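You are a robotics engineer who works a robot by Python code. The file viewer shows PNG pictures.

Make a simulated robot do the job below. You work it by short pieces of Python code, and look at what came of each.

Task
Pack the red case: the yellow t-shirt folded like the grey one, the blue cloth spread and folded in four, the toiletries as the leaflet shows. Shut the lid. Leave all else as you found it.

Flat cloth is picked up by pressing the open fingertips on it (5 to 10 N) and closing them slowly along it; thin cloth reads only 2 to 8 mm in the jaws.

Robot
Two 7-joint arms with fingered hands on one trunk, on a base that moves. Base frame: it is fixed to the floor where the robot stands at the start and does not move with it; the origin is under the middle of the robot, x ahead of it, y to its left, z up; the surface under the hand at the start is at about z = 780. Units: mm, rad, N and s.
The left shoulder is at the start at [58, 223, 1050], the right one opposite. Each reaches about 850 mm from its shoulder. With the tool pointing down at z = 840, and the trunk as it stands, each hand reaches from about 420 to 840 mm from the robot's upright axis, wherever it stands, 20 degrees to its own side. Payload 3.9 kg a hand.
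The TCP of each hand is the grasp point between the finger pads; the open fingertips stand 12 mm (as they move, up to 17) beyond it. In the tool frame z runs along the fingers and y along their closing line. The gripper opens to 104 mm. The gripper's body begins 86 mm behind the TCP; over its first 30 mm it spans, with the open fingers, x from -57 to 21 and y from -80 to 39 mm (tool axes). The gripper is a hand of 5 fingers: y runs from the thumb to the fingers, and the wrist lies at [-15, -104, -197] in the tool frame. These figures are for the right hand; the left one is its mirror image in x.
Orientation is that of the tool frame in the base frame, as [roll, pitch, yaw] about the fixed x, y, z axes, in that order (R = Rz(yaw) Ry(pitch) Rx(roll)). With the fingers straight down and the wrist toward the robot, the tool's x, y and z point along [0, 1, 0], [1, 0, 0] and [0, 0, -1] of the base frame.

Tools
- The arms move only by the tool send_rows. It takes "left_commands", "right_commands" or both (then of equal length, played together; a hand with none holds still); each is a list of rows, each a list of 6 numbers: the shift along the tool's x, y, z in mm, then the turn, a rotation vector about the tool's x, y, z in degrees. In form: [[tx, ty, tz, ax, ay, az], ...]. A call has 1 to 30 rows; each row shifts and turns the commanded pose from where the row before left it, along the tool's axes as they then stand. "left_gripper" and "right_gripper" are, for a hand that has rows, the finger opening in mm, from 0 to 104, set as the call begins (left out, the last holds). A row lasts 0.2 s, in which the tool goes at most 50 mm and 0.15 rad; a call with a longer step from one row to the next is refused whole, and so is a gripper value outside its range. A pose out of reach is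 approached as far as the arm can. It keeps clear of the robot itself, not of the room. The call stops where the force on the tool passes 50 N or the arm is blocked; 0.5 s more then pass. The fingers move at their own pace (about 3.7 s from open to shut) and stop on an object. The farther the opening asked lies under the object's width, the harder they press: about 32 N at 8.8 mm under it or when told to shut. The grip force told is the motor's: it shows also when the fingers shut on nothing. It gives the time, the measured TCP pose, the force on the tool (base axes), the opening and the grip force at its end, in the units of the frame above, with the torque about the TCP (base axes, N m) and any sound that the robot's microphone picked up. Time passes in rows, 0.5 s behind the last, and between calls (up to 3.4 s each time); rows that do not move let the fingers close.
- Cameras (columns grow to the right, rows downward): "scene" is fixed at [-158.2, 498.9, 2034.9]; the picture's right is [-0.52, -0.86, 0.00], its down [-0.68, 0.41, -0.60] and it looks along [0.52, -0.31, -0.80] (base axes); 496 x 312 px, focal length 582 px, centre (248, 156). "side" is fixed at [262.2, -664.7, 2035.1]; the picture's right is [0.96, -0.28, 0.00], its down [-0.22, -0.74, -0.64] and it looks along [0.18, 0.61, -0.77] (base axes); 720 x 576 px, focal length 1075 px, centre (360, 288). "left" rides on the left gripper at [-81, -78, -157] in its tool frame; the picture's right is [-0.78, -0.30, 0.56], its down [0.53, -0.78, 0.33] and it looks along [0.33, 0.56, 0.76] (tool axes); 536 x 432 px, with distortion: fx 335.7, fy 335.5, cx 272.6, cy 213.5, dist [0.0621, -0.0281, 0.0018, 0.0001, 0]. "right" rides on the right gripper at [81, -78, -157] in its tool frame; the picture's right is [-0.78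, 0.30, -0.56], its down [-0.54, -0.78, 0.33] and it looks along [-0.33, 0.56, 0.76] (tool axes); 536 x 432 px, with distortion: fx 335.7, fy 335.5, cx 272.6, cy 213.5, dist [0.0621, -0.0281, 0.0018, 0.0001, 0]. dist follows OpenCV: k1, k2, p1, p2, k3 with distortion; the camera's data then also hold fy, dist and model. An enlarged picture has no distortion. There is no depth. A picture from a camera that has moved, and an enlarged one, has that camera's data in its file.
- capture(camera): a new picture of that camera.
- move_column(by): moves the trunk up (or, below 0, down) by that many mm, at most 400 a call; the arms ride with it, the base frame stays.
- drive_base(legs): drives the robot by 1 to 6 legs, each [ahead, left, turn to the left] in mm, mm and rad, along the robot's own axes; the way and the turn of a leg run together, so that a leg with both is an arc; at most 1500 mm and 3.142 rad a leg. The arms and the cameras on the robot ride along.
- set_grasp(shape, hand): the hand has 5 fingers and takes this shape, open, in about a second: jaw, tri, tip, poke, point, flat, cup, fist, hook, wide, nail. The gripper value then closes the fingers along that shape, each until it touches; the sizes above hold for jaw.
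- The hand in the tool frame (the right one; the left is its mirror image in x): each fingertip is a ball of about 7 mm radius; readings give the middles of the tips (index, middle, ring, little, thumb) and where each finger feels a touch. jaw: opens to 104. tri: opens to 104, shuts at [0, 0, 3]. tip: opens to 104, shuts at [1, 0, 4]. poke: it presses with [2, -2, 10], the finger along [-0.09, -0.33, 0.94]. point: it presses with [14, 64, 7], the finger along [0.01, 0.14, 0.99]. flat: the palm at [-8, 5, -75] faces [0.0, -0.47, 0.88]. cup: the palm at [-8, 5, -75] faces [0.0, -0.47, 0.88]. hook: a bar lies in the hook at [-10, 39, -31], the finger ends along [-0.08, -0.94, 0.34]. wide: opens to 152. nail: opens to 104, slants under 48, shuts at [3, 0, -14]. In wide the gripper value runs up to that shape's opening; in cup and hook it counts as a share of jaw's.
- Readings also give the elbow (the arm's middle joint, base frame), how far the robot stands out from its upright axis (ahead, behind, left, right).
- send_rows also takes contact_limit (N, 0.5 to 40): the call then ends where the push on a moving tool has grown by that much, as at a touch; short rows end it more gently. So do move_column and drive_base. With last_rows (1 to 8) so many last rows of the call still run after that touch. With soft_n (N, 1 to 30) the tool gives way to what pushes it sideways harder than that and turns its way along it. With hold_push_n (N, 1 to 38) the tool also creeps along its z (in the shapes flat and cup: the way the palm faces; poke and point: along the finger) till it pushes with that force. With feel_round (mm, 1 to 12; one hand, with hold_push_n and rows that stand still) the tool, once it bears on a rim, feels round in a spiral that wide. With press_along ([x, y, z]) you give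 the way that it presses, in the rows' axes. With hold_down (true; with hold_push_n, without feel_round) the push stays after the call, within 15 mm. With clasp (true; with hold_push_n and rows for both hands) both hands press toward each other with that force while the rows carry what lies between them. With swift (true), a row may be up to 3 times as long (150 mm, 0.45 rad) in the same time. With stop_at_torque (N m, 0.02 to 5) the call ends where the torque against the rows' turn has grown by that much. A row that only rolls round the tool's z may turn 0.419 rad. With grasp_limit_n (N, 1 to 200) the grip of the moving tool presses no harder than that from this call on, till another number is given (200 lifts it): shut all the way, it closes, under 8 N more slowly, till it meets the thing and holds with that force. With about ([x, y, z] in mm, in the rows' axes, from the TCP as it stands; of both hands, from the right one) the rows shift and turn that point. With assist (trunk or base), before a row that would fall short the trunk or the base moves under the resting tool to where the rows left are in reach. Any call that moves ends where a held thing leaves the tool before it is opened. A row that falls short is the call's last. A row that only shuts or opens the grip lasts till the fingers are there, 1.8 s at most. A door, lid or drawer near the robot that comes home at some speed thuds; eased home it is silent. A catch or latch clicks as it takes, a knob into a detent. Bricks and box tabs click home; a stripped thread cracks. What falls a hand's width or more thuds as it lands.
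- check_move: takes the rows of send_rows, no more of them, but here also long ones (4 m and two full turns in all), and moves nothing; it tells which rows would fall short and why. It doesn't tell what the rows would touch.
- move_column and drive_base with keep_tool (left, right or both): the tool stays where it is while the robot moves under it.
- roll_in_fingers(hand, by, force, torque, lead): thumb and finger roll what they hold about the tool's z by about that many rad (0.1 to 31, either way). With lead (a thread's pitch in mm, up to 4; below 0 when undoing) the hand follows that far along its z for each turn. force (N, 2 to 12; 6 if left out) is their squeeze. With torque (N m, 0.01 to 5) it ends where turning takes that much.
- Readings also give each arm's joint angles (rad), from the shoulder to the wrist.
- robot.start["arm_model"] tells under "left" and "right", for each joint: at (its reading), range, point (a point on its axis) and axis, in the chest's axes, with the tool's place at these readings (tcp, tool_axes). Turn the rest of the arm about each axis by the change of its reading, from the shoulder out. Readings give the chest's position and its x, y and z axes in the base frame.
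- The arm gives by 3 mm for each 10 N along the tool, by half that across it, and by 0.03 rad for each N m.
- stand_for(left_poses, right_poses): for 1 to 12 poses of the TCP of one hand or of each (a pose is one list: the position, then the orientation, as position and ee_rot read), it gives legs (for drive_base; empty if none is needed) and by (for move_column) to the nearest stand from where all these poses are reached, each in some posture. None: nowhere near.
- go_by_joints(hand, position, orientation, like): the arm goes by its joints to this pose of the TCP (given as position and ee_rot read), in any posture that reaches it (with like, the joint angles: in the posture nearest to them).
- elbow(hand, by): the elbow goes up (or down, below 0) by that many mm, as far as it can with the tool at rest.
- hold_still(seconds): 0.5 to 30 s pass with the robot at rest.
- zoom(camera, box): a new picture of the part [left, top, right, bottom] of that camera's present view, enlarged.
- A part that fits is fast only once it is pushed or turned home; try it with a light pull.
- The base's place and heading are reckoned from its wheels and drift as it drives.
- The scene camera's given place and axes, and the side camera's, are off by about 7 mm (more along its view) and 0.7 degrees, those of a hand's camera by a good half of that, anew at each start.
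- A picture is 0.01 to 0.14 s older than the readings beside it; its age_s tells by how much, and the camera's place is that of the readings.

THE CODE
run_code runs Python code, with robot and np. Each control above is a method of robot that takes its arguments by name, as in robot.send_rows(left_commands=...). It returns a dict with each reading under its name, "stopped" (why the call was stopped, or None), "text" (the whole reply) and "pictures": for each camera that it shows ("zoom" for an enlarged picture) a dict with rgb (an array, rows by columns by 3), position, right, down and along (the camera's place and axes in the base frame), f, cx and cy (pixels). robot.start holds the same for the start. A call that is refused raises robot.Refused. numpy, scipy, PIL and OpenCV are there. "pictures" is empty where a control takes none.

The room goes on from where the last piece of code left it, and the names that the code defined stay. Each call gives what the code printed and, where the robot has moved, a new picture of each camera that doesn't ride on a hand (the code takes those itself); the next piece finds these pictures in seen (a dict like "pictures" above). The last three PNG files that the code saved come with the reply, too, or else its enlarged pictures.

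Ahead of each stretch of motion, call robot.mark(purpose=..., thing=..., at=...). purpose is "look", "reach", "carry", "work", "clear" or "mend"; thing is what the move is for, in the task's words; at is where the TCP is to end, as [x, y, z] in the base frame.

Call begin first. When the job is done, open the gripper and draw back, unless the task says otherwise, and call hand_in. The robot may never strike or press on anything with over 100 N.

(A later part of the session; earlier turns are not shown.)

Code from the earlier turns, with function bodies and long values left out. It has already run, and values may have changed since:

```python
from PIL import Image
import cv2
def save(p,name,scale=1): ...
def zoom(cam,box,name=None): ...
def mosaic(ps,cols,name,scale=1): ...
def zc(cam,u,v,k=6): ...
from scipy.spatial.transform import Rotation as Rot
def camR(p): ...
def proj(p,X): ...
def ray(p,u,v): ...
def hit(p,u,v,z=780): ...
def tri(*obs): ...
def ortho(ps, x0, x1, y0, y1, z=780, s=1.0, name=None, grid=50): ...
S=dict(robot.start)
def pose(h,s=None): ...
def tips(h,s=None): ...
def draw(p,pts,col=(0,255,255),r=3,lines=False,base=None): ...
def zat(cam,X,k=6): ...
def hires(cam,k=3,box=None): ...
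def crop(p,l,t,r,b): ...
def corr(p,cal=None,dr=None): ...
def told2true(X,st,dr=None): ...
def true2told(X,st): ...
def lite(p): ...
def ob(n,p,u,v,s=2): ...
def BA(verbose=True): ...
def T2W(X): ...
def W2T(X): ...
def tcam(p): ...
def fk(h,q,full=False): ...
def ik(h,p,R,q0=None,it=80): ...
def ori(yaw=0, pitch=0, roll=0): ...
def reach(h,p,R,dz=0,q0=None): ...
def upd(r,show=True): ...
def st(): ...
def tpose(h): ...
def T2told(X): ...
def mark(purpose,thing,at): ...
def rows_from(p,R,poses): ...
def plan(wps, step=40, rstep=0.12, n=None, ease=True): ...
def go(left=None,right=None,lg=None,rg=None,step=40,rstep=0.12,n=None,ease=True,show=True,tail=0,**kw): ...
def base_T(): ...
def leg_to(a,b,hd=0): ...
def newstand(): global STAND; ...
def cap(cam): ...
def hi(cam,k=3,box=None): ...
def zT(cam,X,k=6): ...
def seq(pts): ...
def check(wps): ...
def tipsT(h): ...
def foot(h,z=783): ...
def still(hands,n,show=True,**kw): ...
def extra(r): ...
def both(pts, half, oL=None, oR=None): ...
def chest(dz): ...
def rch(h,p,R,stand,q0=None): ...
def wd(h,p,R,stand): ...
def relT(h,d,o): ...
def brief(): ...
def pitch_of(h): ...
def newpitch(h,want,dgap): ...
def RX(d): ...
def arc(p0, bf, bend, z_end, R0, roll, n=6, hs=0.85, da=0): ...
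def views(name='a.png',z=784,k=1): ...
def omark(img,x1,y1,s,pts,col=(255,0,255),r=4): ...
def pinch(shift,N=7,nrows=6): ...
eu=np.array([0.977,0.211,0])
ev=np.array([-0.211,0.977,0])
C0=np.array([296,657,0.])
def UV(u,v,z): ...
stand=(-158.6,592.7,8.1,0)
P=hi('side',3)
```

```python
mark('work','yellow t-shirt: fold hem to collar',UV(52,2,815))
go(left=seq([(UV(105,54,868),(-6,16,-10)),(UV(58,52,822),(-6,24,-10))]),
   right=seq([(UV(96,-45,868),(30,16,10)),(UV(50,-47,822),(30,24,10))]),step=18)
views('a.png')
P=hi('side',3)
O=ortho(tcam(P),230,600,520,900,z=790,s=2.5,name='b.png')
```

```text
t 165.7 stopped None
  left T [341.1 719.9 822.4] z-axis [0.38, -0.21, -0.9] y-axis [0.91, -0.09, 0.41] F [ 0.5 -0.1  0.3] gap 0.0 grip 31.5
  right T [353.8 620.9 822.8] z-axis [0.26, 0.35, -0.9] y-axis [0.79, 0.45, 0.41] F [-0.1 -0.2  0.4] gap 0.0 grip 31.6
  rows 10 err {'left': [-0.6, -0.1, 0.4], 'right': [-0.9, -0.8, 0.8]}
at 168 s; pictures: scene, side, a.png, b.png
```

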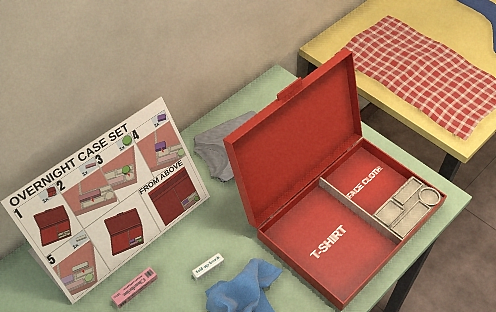

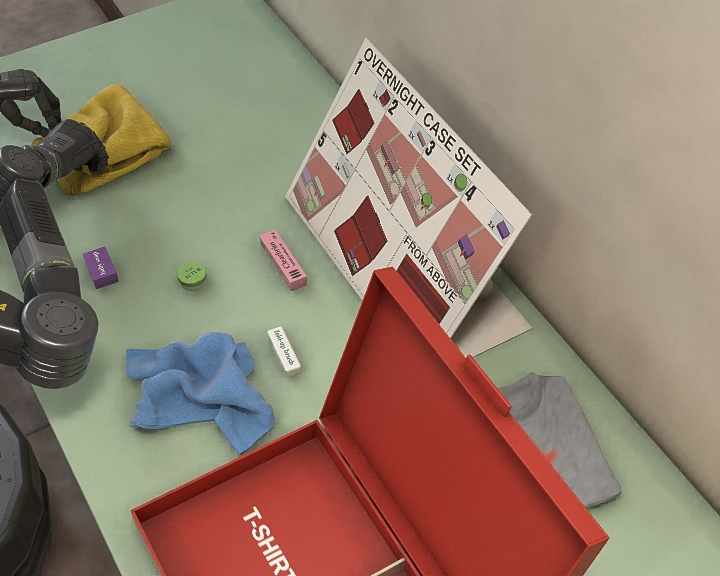

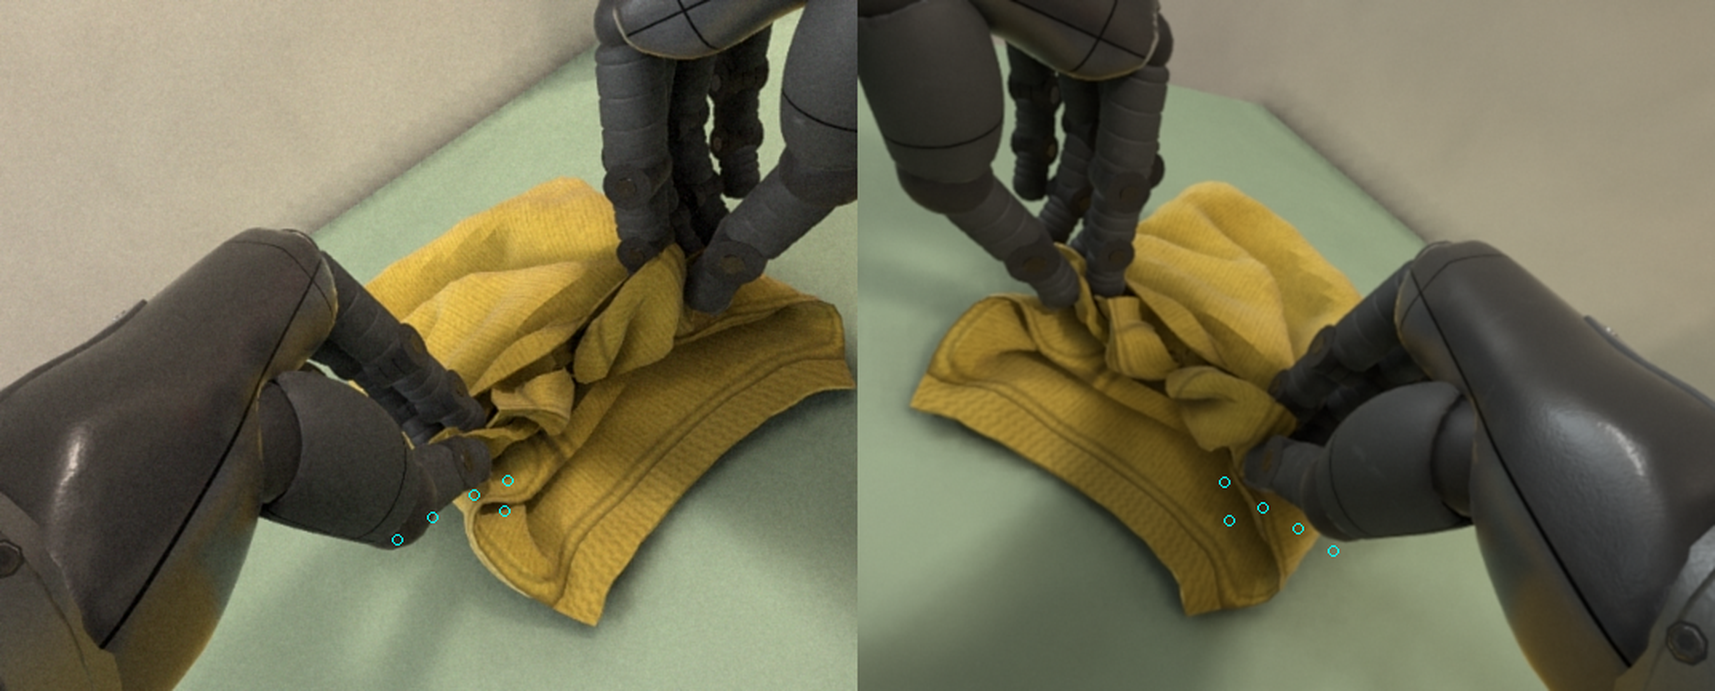

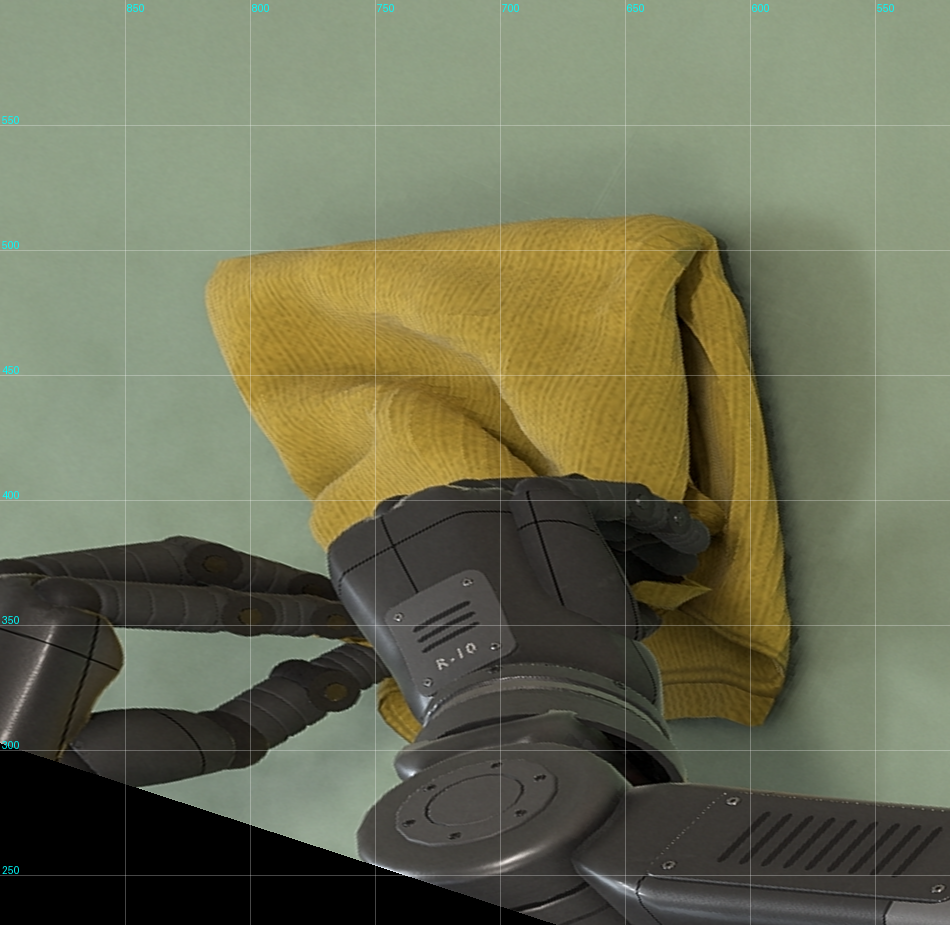

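```python
mark('work','yellow t-shirt: lay the hem down',UV(48,2,812))
go(left=seq([(UV(47,50,812),(-6,24,-10))]),right=seq([(UV(50,-47,812),(30,24,10))]),step=10,show=False)
mark('clear','yellow t-shirt hem',UV(40,2,865))
go(left=seq([(UV(38,52,817),(-6,22,-10))]),right=seq([(UV(41,-49,817),(30,22,10))]),lg=30,rg=30,n=5,ease=False)
go(left=seq([(UV(36,54,845),(-6,18,-10)),(UV(60,56,885),(-6,12,-10))]),right=seq([(UV(39,-51,845),(30,18,10)),(UV(60,-53,885),(30,12,10))]),lg=44,rg=44,step=20)
views('a.png')
P=hi('side',3)
O=ortho(tcam(P),230,600,520,900,z=790,s=2.5,name='b.png')
```

```text
t 170.4 stopped None
  left T [322.  716.1 815.9] z-axis [0.34, -0.21, -0.91] y-axis [0.92, -0.09, 0.37] F [0.6 0.1 0.1] gap 28.8 grip 0.1
  right T [347.3 617.8 817.2] z-axis [0.24, 0.34, -0.91] y-axis [0.8, 0.46, 0.38] F [0.3 0.1 0.5] gap 32.0 grip 0.0
  rows 5 err {'left': [-0.1, 0.2, -1.1], 'right': [0.9, -0.0, 0.2]}
t 172.2 stopped None
  left T [342.8 724.7 885.9] z-axis [0.19, -0.19, -0.96] y-axis [0.97, -0.1, 0.21] F [0.3 0.2 0. ] gap 42.5 grip 0.1
  right T [365.8 617.8 885.4] z-axis [0.09, 0.25, -0.96] y-axis [0.85, 0.49, 0.21] F [-0.1  0.   0. ] gap 44.0 grip 0.1
  rows 6 err {'left': [-0.0, 0.4, 0.9], 'right': [0.0, -0.1, 0.4]}
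at 172 s; pictures: scene, side, a.png, b.png
```

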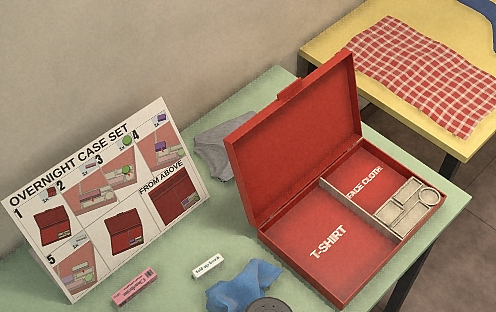

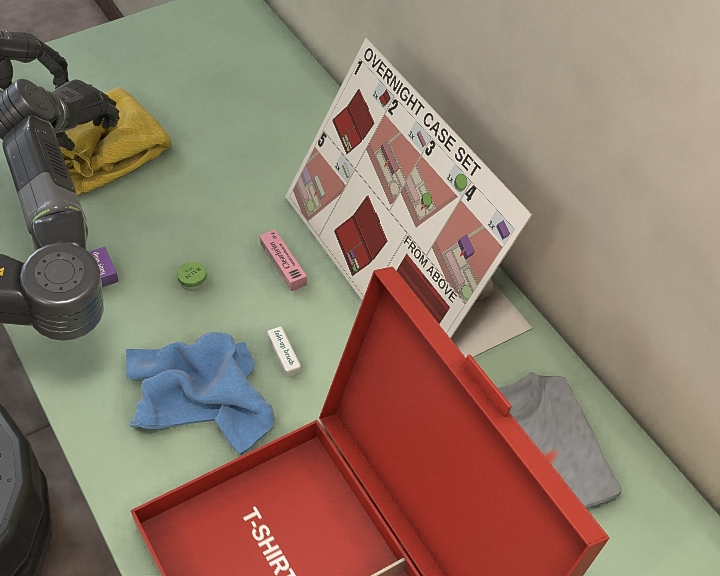

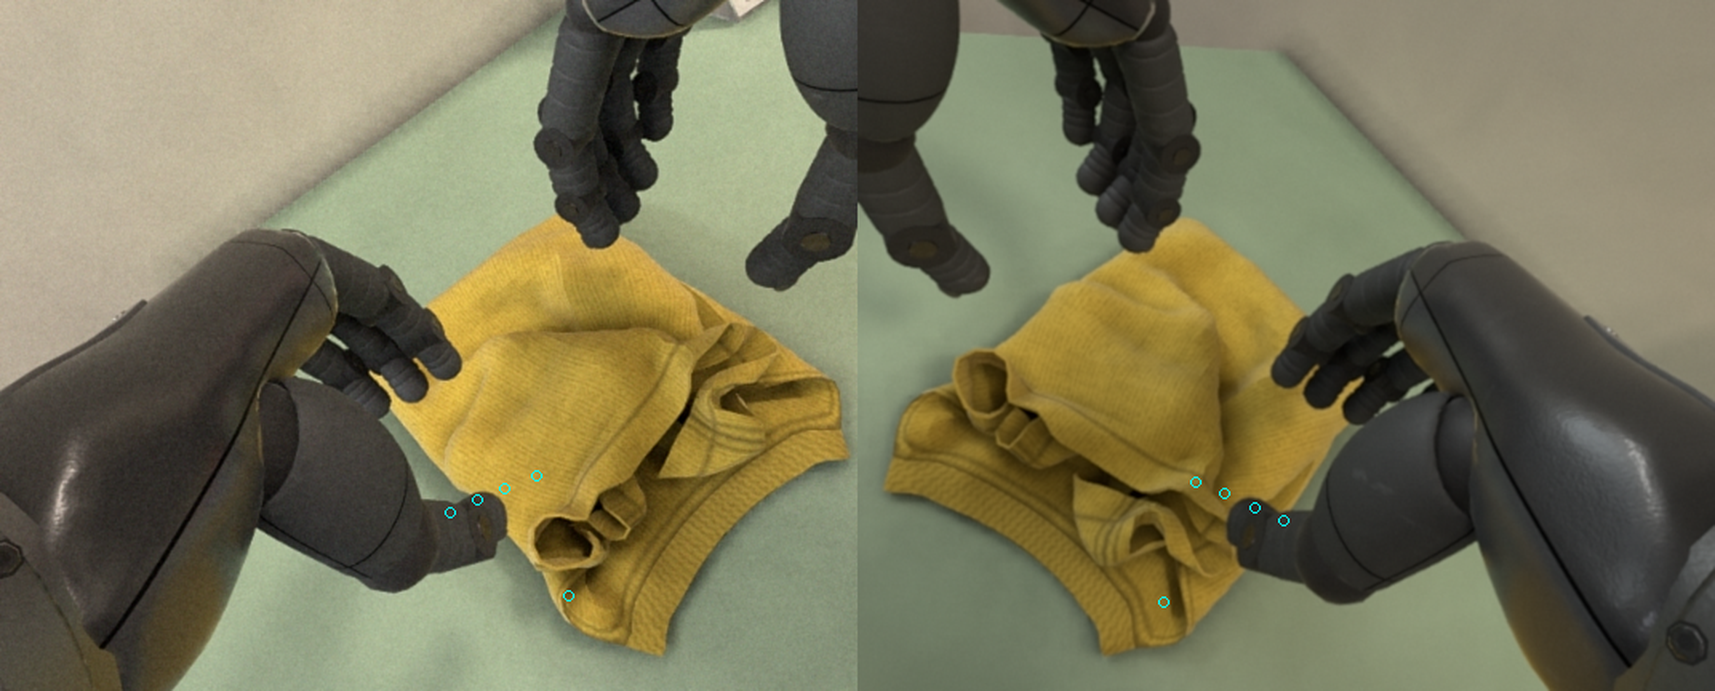

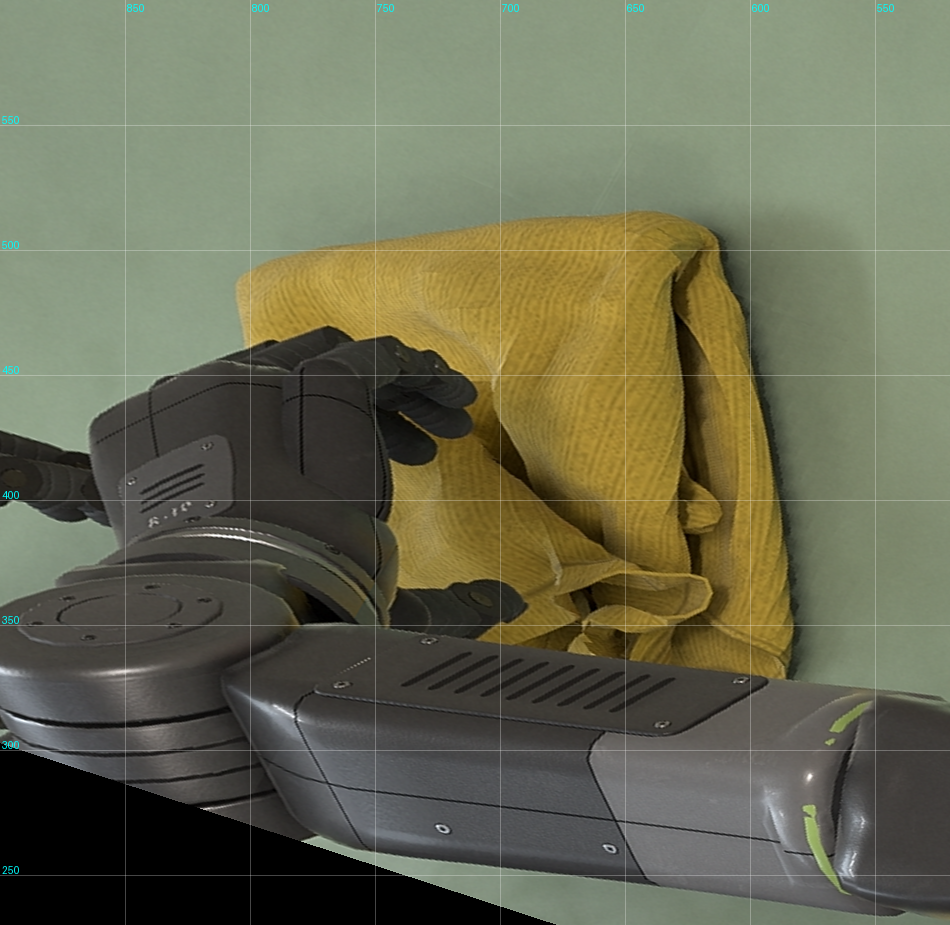

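```python
stand=(*base_T()[0],np.degrees(base_T()[1]),0)
print(wd('left',(500,755,850),ori(-9,-8,-10),stand),wd('right',(515,648,850),ori(27,-8,10),stand))
mark('reach','yellow t-shirt fold end',(508,701,850))
go(left=seq([((430,742,880),(-8,0,-10)),((500,755,855),(-9,-8,-10))]),right=seq([((448,634,880),(28,0,10)),((515,648,855),(27,-8,10))]),step=35)
brief()
views('a.png')
PL=tcam(cap('left'));PR=tcam(cap('right'))
```

```text
565 572
t 174.0 stopped None
  left T [500.9 754.3 855.5] z-axis [-0.16, -0.15, -0.98] y-axis [0.98, -0.16, -0.14] F [ 0.   0.1 -0.2] gap 42.5 grip 0.1
  right T [515.2 647.6 853.9] z-axis [-0.21, 0.1, -0.97] y-axis [0.88, 0.45, -0.14] F [-0.2  0.1  0. ] gap 44.0 grip 0.1
  rows 7 err {'left': [0.9, -0.7, 0.5], 'right': [0.2, -0.4, -1.1]}
  left tq [-0.03, -0.02, 0.0] tips [[527.4, 742.8, 848.9], [530.2, 760.3, 845.3], [533.4, 776.0, 847.0], [470.8, 758.7, 856.7]]
  right tq [-0.02, -0.03, -0.02] tips [[536.7, 665.8, 846.4], [544.7, 651.5, 843.7], [552.7, 635.6, 844.4], [488.6, 634.7, 855.2]]
at 174 s; pictures: scene, side, a.png
```

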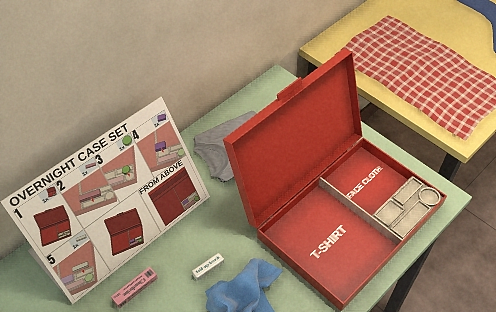

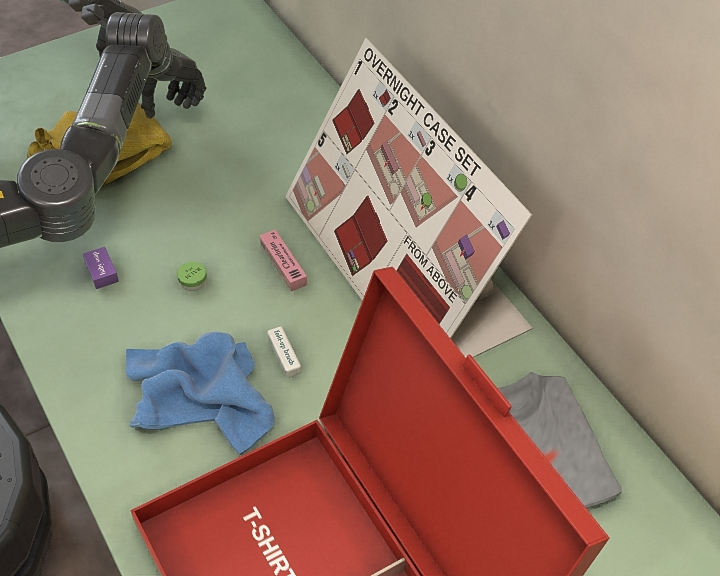

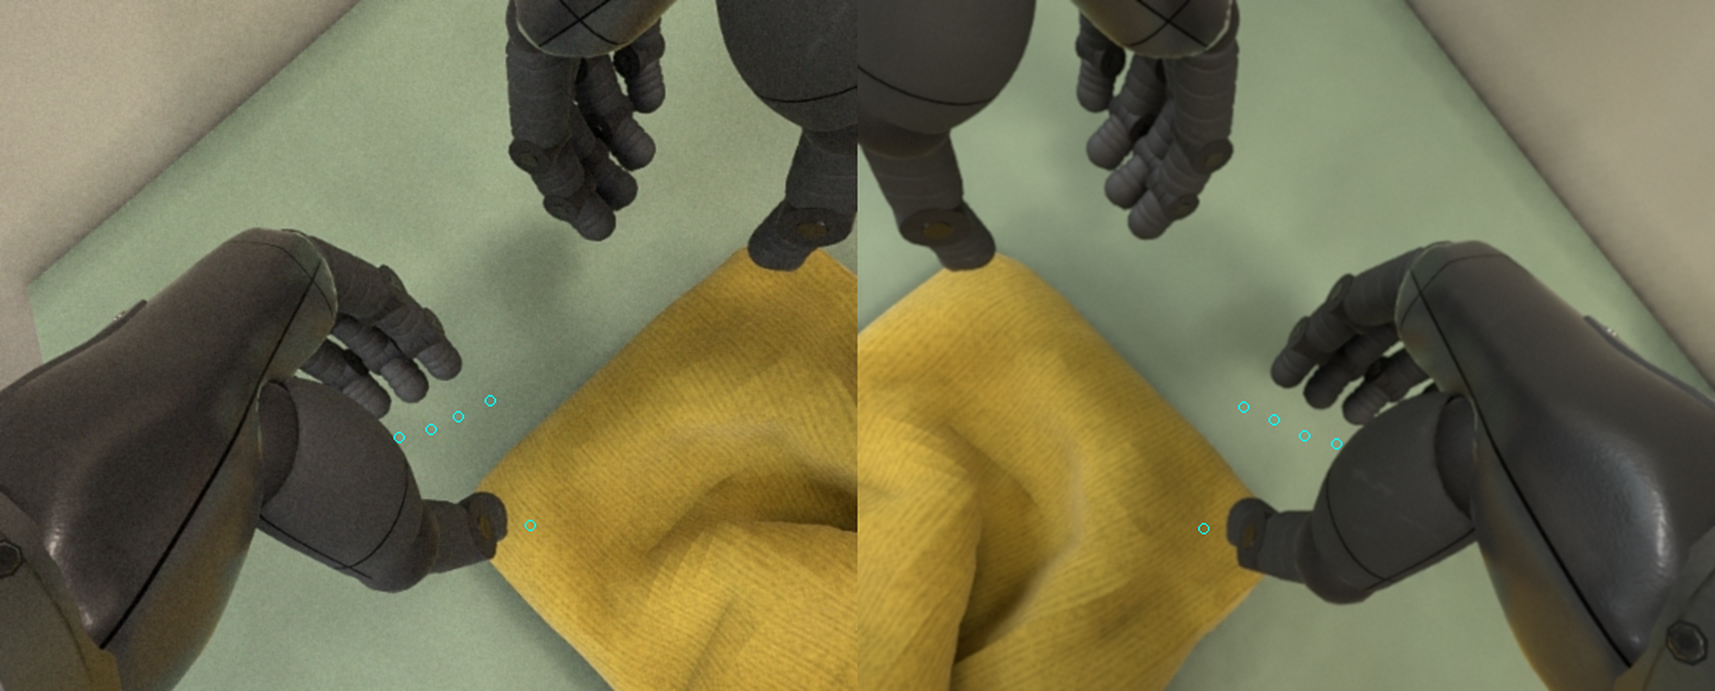

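```python
A=ortho(PL,400,570,570,830,z=795,s=3,grid=20);B=ortho(PR,400,570,570,830,z=795,s=3,grid=20)
Image.fromarray(np.hstack([A,B])).save('b.png')
```

```text
at 174 s; pictures: b.png
```

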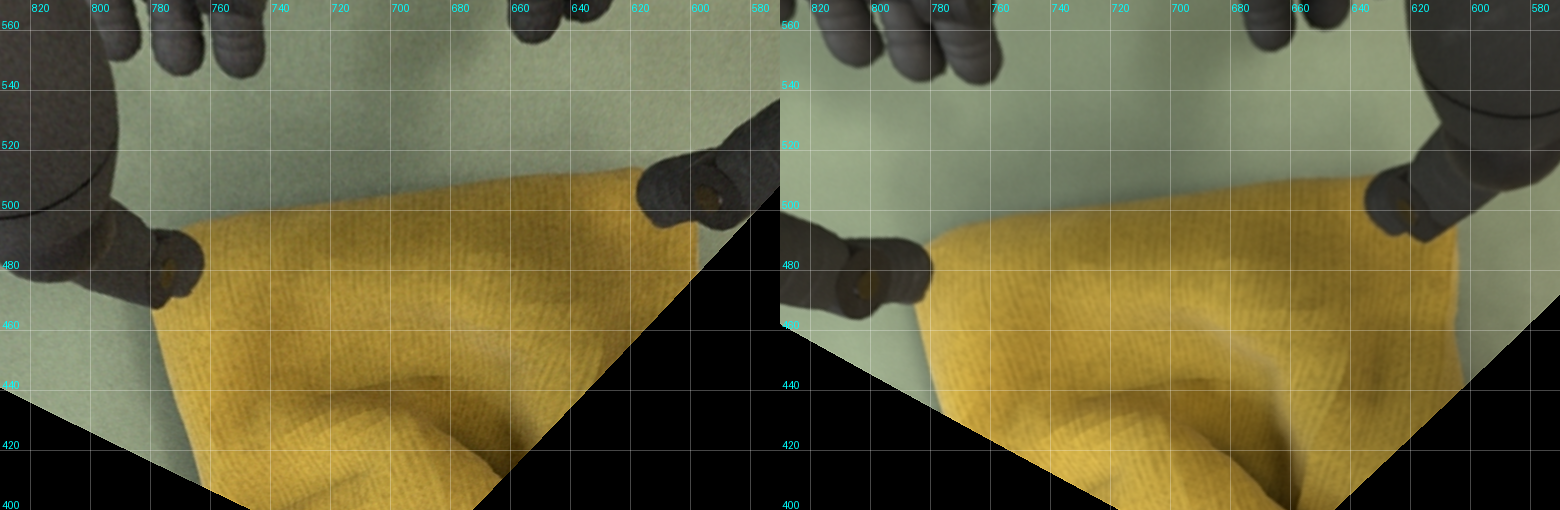

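```python
mark('reach','yellow t-shirt fold end',(486,697,797))
go(left=seq([((501,747,801),(-9,-8,-10))]),right=seq([((513,651,801),(27,-8,10))]),step=20)
sh={h:-20*tpose(h)[1][:,1] for h in('left','right')}
r=pinch(sh,N=6)
brief()
views('a.png')
```

```text
t 175.5 stopped None
  left T [500.9 747.4 800.7] z-axis [-0.17, -0.14, -0.98] y-axis [0.98, -0.16, -0.14] F [0.  0.1 0.2] gap 42.5 grip 0.0
  right T [513.5 651.  800.9] z-axis [-0.2, 0.09, -0.98] y-axis [0.88, 0.45, -0.13] F [-0.1 -0.2  1. ] gap 44.1 grip 0.0
  rows 5 err {'left': [-0.1, 0.4, -0.3], 'right': [0.5, 0.0, -0.1]}
t 179.2 stopped None
  left T [480.1 748.9 796.9] z-axis [-0.17, -0.15, -0.98] y-axis [0.98, -0.16, -0.14] F [0.5 0.  5.6] gap 0.0 grip 31.9
  right T [494.6 643.1 798.5] z-axis [-0.2, 0.09, -0.98] y-axis [0.88, 0.45, -0.13] F [0.4 0.7 6.3] gap 0.0 grip 0.1
  left tq [-0.02, 0.09, -0.02] tips [[482.4, 741.3, 791.7], [484.6, 758.6, 790.0], [483.3, 775.6, 792.1], [464.9, 749.5, 795.5]]
  right tq [-0.03, 0.04, -0.01] tips [[496.6, 652.5, 794.2], [502.3, 636.2, 791.3], [506.7, 618.1, 793.2], [481.6, 637.6, 796.3]]
at 179 s; pictures: scene, side, a.png
```

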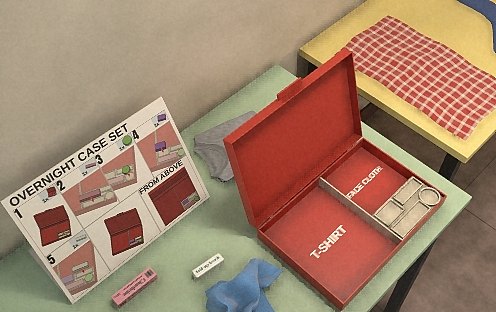

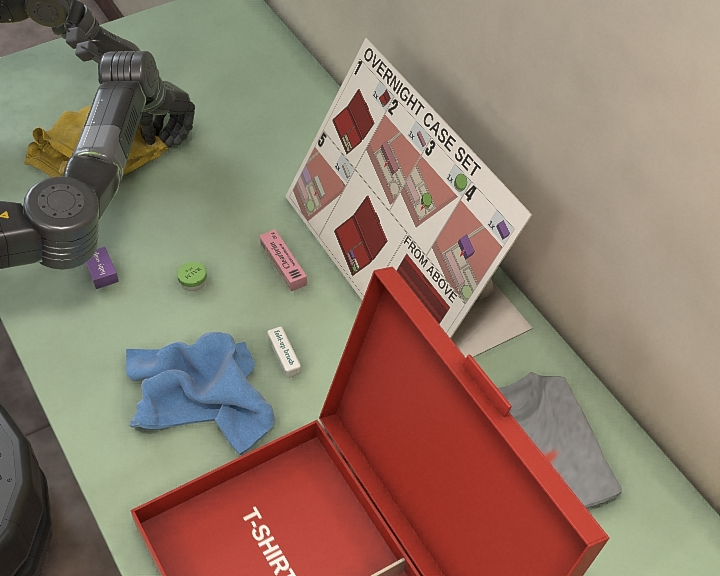

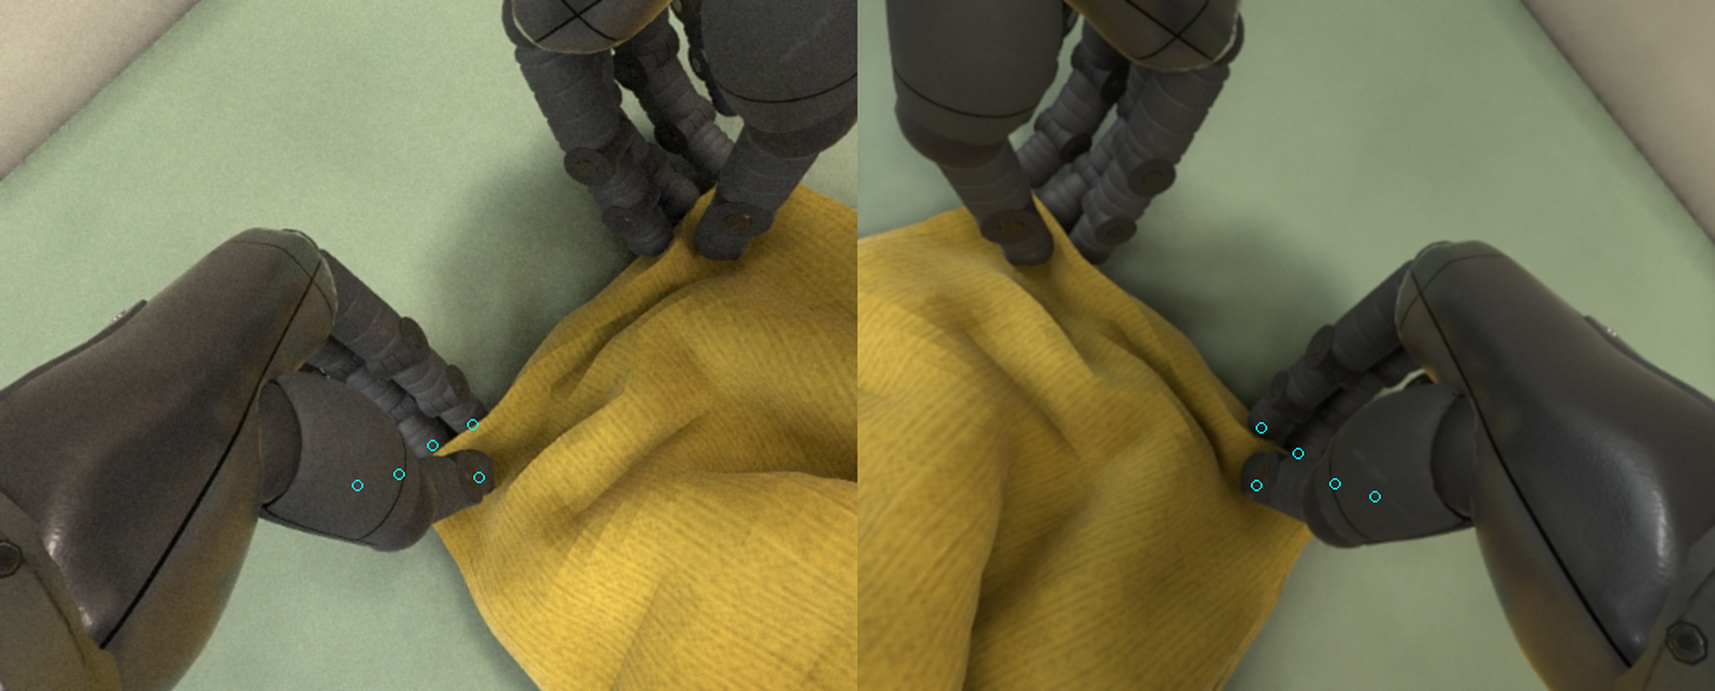

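```python
print(r['text'])
z1=zT('left',tpose('right')[0]+[0,0,-5],4);z2=zT('right',tpose('right')[0]+[0,0,-5],4);z3=zT('side',tpose('right')[0]+[0,0,-5],6)
mosaic([z1['rgb'],z2['rgb'],cv2.resize(z3['rgb'],z1['rgb'].shape[1::-1])],3,'a.png',1)
```

```text
t: 179.2
left_position: [294.9, 834.3, 796.9]
left_ee_rot: [-2.996, 0.169, 1.66]
left_ft_force: [0.5, 0.0, 5.6]
left_mean force: [1.42, -0.12, 5.07]
left_ft_torque: [-0.02, 0.09, -0.02]
left_finger_gap: 0.0
left_gripper_force: 31.9
left_shape: jaw
left_fingertips: [[-6.3, 4.1, 5.8], [11.2, 3.8, 4.6], [27.3, -0.4, 0.3], [42.7, 1.5, -13.3], [-1.3, -14.8, 3.8]]
left_joint angles: [1.473, 0.382, -1.236, 1.19, 1.157, -1.169, 0.529]
left_elbow: [-73.1, 971.0, 974.0]
right_position: [332.6, 734.4, 798.5]
right_ee_rot: [-3.007, -0.173, 2.247]
right_ft_force: [0.4, 0.7, 6.3]
right_mean force: [0.15, 0.55, 4.18]
right_ft_torque: [-0.03, 0.04, -0.01]
right_finger_gap: 0.0
right_gripper_force: 0.1
right_shape: jaw
right_fingertips: [[6.7, 6.5, 4.7], [-10.7, 4.6, 4.9], [-28.3, 0.0, 0.4], [-43.5, 1.5, -12.1], [0.3, -13.7, 4.2]]
right_joint angles: [1.557, 0.34, -1.388, 1.161, -1.89, 1.084, -2.581]
right_elbow: [165.0, 375.0, 996.0]
left joints allow a turn about the tool's z of: [1.047, -1.396]
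right joints allow a turn about the tool's z of: [1.396, -0.175]
trunk travel left (down, up): [-174.0, 218.0]
robot x, y, heading: [-291.1, 537.8, 0.368]
stands out: [720.0, 420.0, 410.0, 390.0]
chest position: [-271.8, 544.0, 1055.7]
chest axes: [[0.9202, 0.3525, -0.1702], [-0.3577, 0.9338, 0.0], [0.1589, 0.0609, 0.9854]]
at 180 s; pictures: a.png
```

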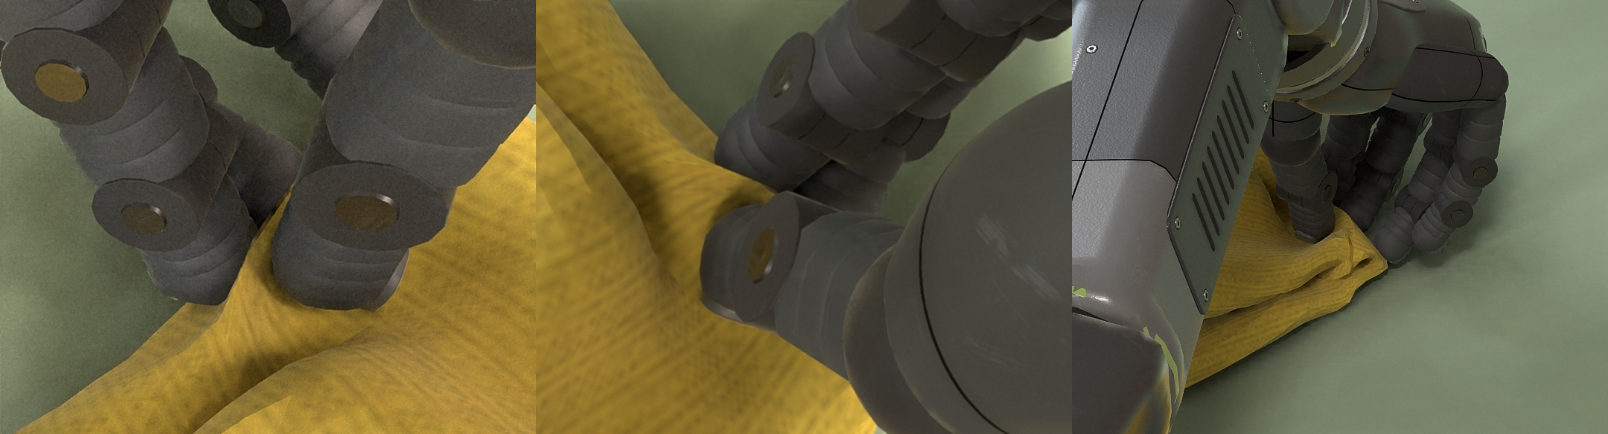

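```python
r=still(['right'],2,right_gripper=0)
print(S['right_fingertips'])
z1=zT('left',tpose('right')[0]+[0,0,-5],4);z2=zT('right',tpose('left')[0]+[0,0,-5],4)
mosaic([z1['rgb'],z2['rgb']],2,'a.png',1)
```

```text
t 180.6 stopped None
  left T [479.7 749.2 797. ] z-axis [-0.17, -0.15, -0.98] y-axis [0.98, -0.16, -0.14] F [-0.5  0.3  6.4] gap 0.0 grip 32.4
  right T [494.1 643.7 797.8] z-axis [-0.19, 0.1, -0.98] y-axis [0.88, 0.45, -0.13] F [0.5 0.8 5.4] gap 0.0 grip 32.2
[[6.8, 6.2, 4.2], [-5.7, 5.3, 5.5], [-27.2, -0.9, 0.3], [-43.1, 0.1, -12.1], [1.6, -9.2, 3.5]]
at 181 s; pictures: scene, side, a.png
```

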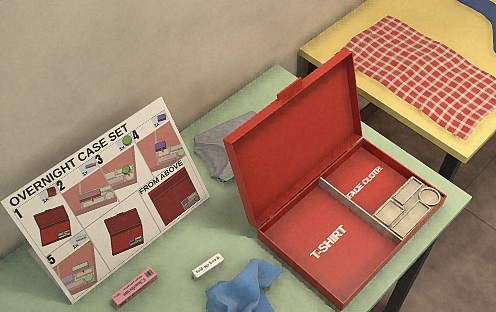

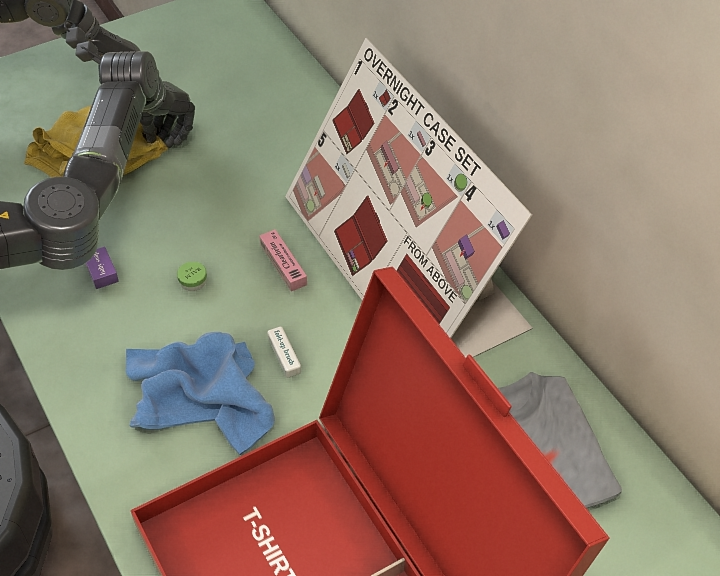

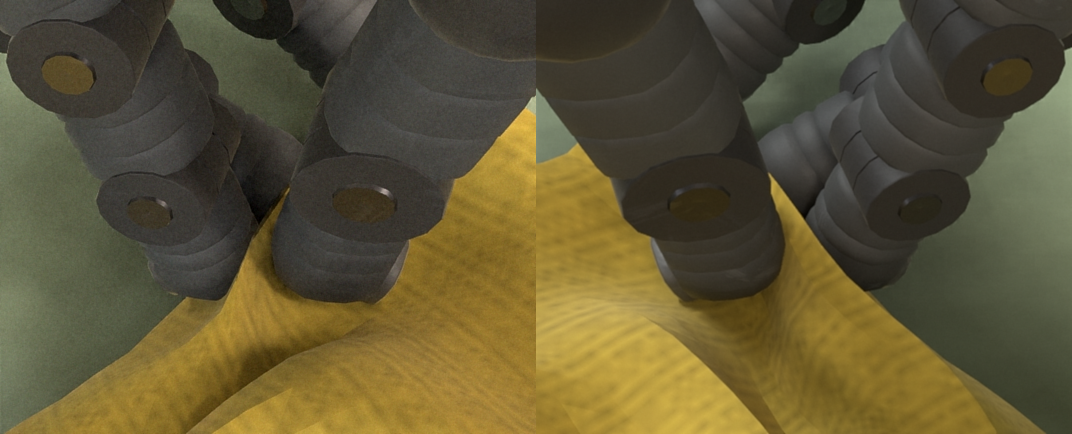

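```python
pL=tpose('left')[0];pR=tpose('right')[0]
e8=np.array([np.cos(np.radians(8)),np.sin(np.radians(8)),0])
def W(p,du,z): q=p+du*e8;q=q.copy();q[2]=z;return q
mark('carry','yellow t-shirt',W((pL+pR)/2,-80,1055))
wl=seq([(W(pL,-8,830),(-9,-8,-10)),(W(pL,-45,930),(-9,0,-10)),(W(pL,-80,1055),(-9,10,-10))])
wr=seq([(W(pR,-8,830),(27,-8,10)),(W(pR,-45,930),(27,0,10)),(W(pR,-80,1055),(27,10,10))])
check({'left':wl,'right':wr})
go(left=wl,right=wr,step=22)
views('a.png')
z3=zT('side',(tpose('right')[0]+tpose('left')[0])/2+[0,0,-110],3);save(z3,'b.png',1.5)
```

```text
every row is in reach
t 184.0 stopped None
  left T [ 399.6  737.2 1051.2] z-axis [0.14, -0.2, -0.97] y-axis [0.97, -0.15, 0.17] F [ 0.5 -0.2 -0.4] gap 0.0 grip 32.1
  right T [ 415.6  633.2 1052.9] z-axis [0.06, 0.23, -0.97] y-axis [0.88, 0.44, 0.16] F [-0.2 -0.1 -0.1] gap 0.0 grip 32.3
  rows 15 err {'left': [-0.9, -0.9, -3.8], 'right': [0.7, 0.7, -2.1]}
at 185 s; pictures: scene, side, a.png, b.png
```

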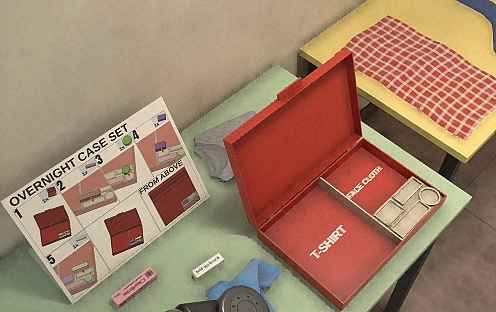

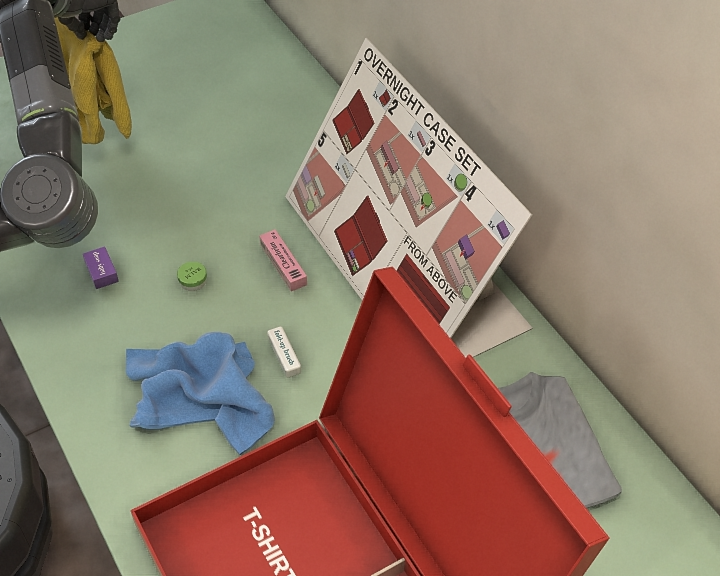

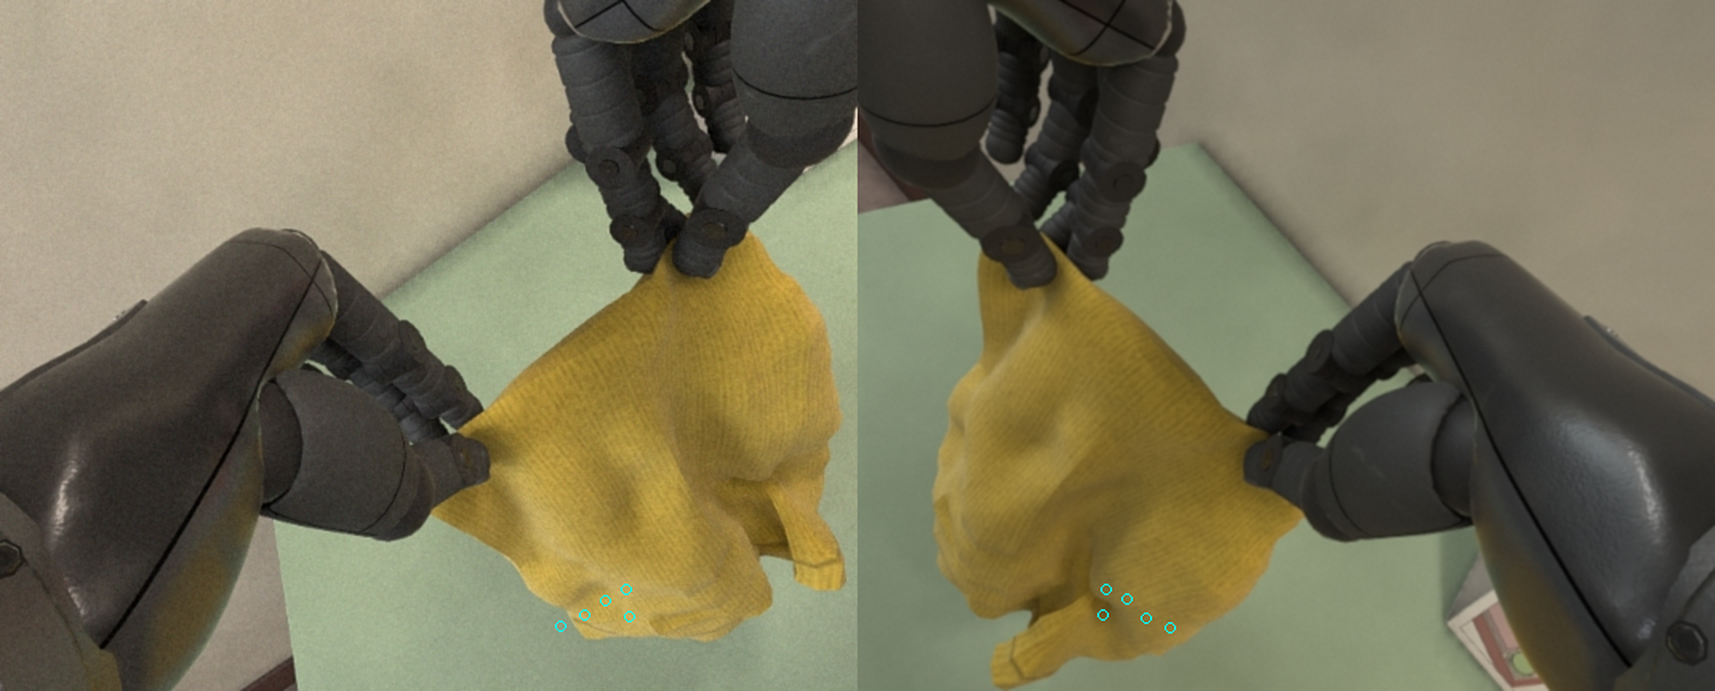

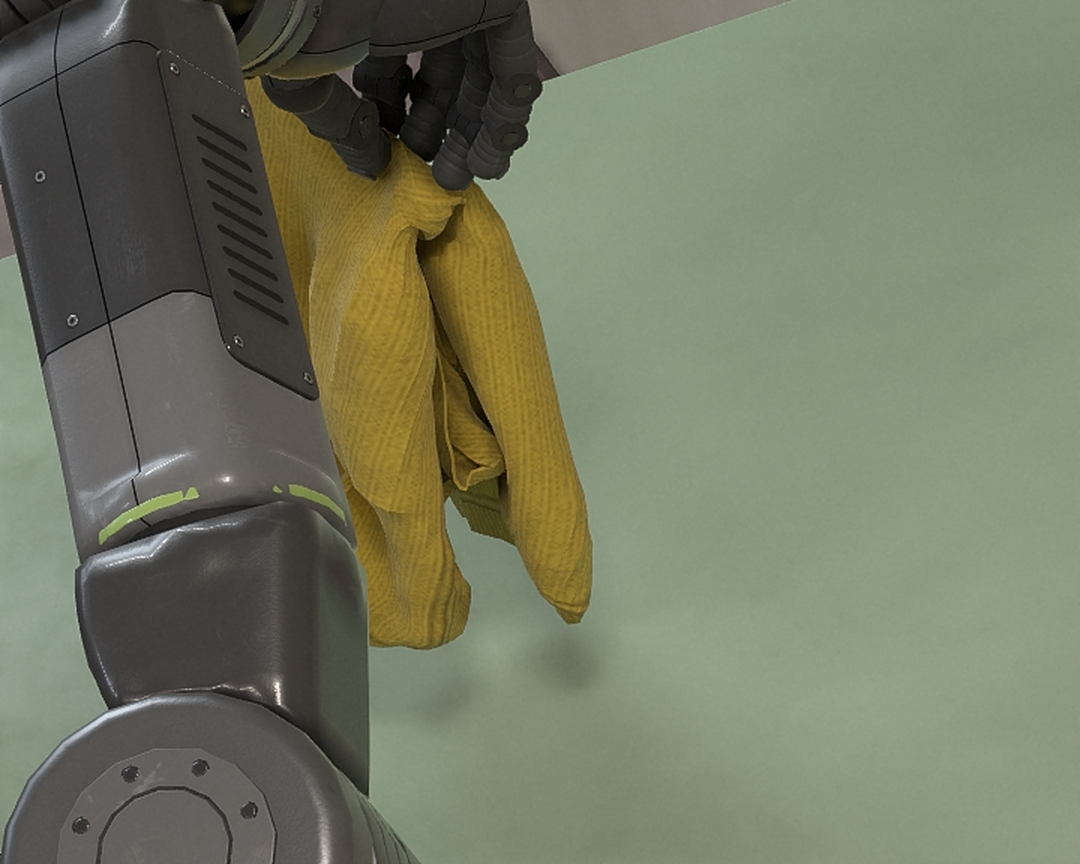

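```python
p=tcam(z3)
for nm,(u,v) in dict(chest=(570/1.5,622/1.5),hem=(420/1.5,648/1.5)).items():
    print(nm,[hit(p,u,v,z).round(0).tolist() for z in(800,820,840,860)])
PL=tcam(cap('left'));PR=tcam(cap('right'))
print(tri((PL,820/1.6,585/1.6),(PR,(1010-857)/1.6,685/1.6)))
print(tri((PL,820/1.6,585/1.6),(PR,(1010-857)/1.6,685/1.6),(p,420/1.5,648/1.5)))
for a0 in(-230,-260):
  stand=(a0,-116,0,0)
  print(a0,[ (wd('left',(a,-116+53,z),ori(-17,pt,-10),stand)) for a,z,pt in((430,1060,10),(400,980,20),(215,815,22))])
```

```text
chest [[447.0, 661.0, 800.0], [441.0, 639.0, 820.0], [436.0, 617.0, 840.0], [430.0, 594.0, 860.0]]
hem [[393.0, 676.0, 800.0], [388.0, 653.0, 820.0], [384.0, 631.0, 840.0], [379.0, 608.0, 860.0]]
(array([343.2, 638.8, 835.9]), array([2., 2.]))
(array([357.4, 637.2, 832.8]), array([11.7, 15.8, 27.4]))
-230 [526, 444, 270]
-260 [554, 473, 297]
at 185 s; pictures: none, as the robot has not moved
```

```python
(a0,b0),h0=base_T();m=(tpose('left')[0]+tpose('right')[0])/2
d=Rot.from_euler('z',-h0).as_matrix()@(m-[a0,b0,0]);print(d)
tb=-116-d[1]
mark('carry','yellow t-shirt',(-245+d[0],-116,1092))
upd(robot.move_column(by=40))
upd(robot.drive_base(legs=[leg_to(-245,tb,0)]));newstand();print(base_T())
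views('a.png')
m=(tpose('left')[0]+tpose('right')[0])/2
z3=zT('side',m+[0,0,-130],2.5);z4=zT('scene',m+[0,0,-130],2)
mosaic([z3['rgb'],cv2.resize(z4['rgb'],(916,576))[:,98:818]],2,'b.png',1)
```

```text
[ 572.5   13.1 1052.1]
t 186.2 stopped None
  left T [ 401.1  737.7 1089.4] z-axis [0.15, -0.2, -0.97] y-axis [0.97, -0.15, 0.18] F [ 0.3 -0.4 -0.2] gap 0.0 grip 32.2
  right T [ 416.5  633.7 1091.2] z-axis [0.08, 0.22, -0.97] y-axis [0.88, 0.44, 0.17] F [-0.1  0.1  0.3] gap 0.0 grip 32.3
t 190.4 stopped None
  left T [ 330.6  -56.1 1090.9] z-axis [0.12, -0.22, -0.97] y-axis [0.94, -0.3, 0.18] F [ 0.2 -0.3 -0.7] gap 0.0 grip 32.4
  right T [ 330.1 -161.5 1092.5] z-axis [0.1, 0.21, -0.97] y-axis [0.94, 0.3, 0.17] F [-0.3  0.1 -0.1] gap 0.0 grip 31.9
(array([-243.8, -117.6]), np.float64(-0.012776550981244111))
at 192 s; pictures: scene, side, a.png, b.png
```

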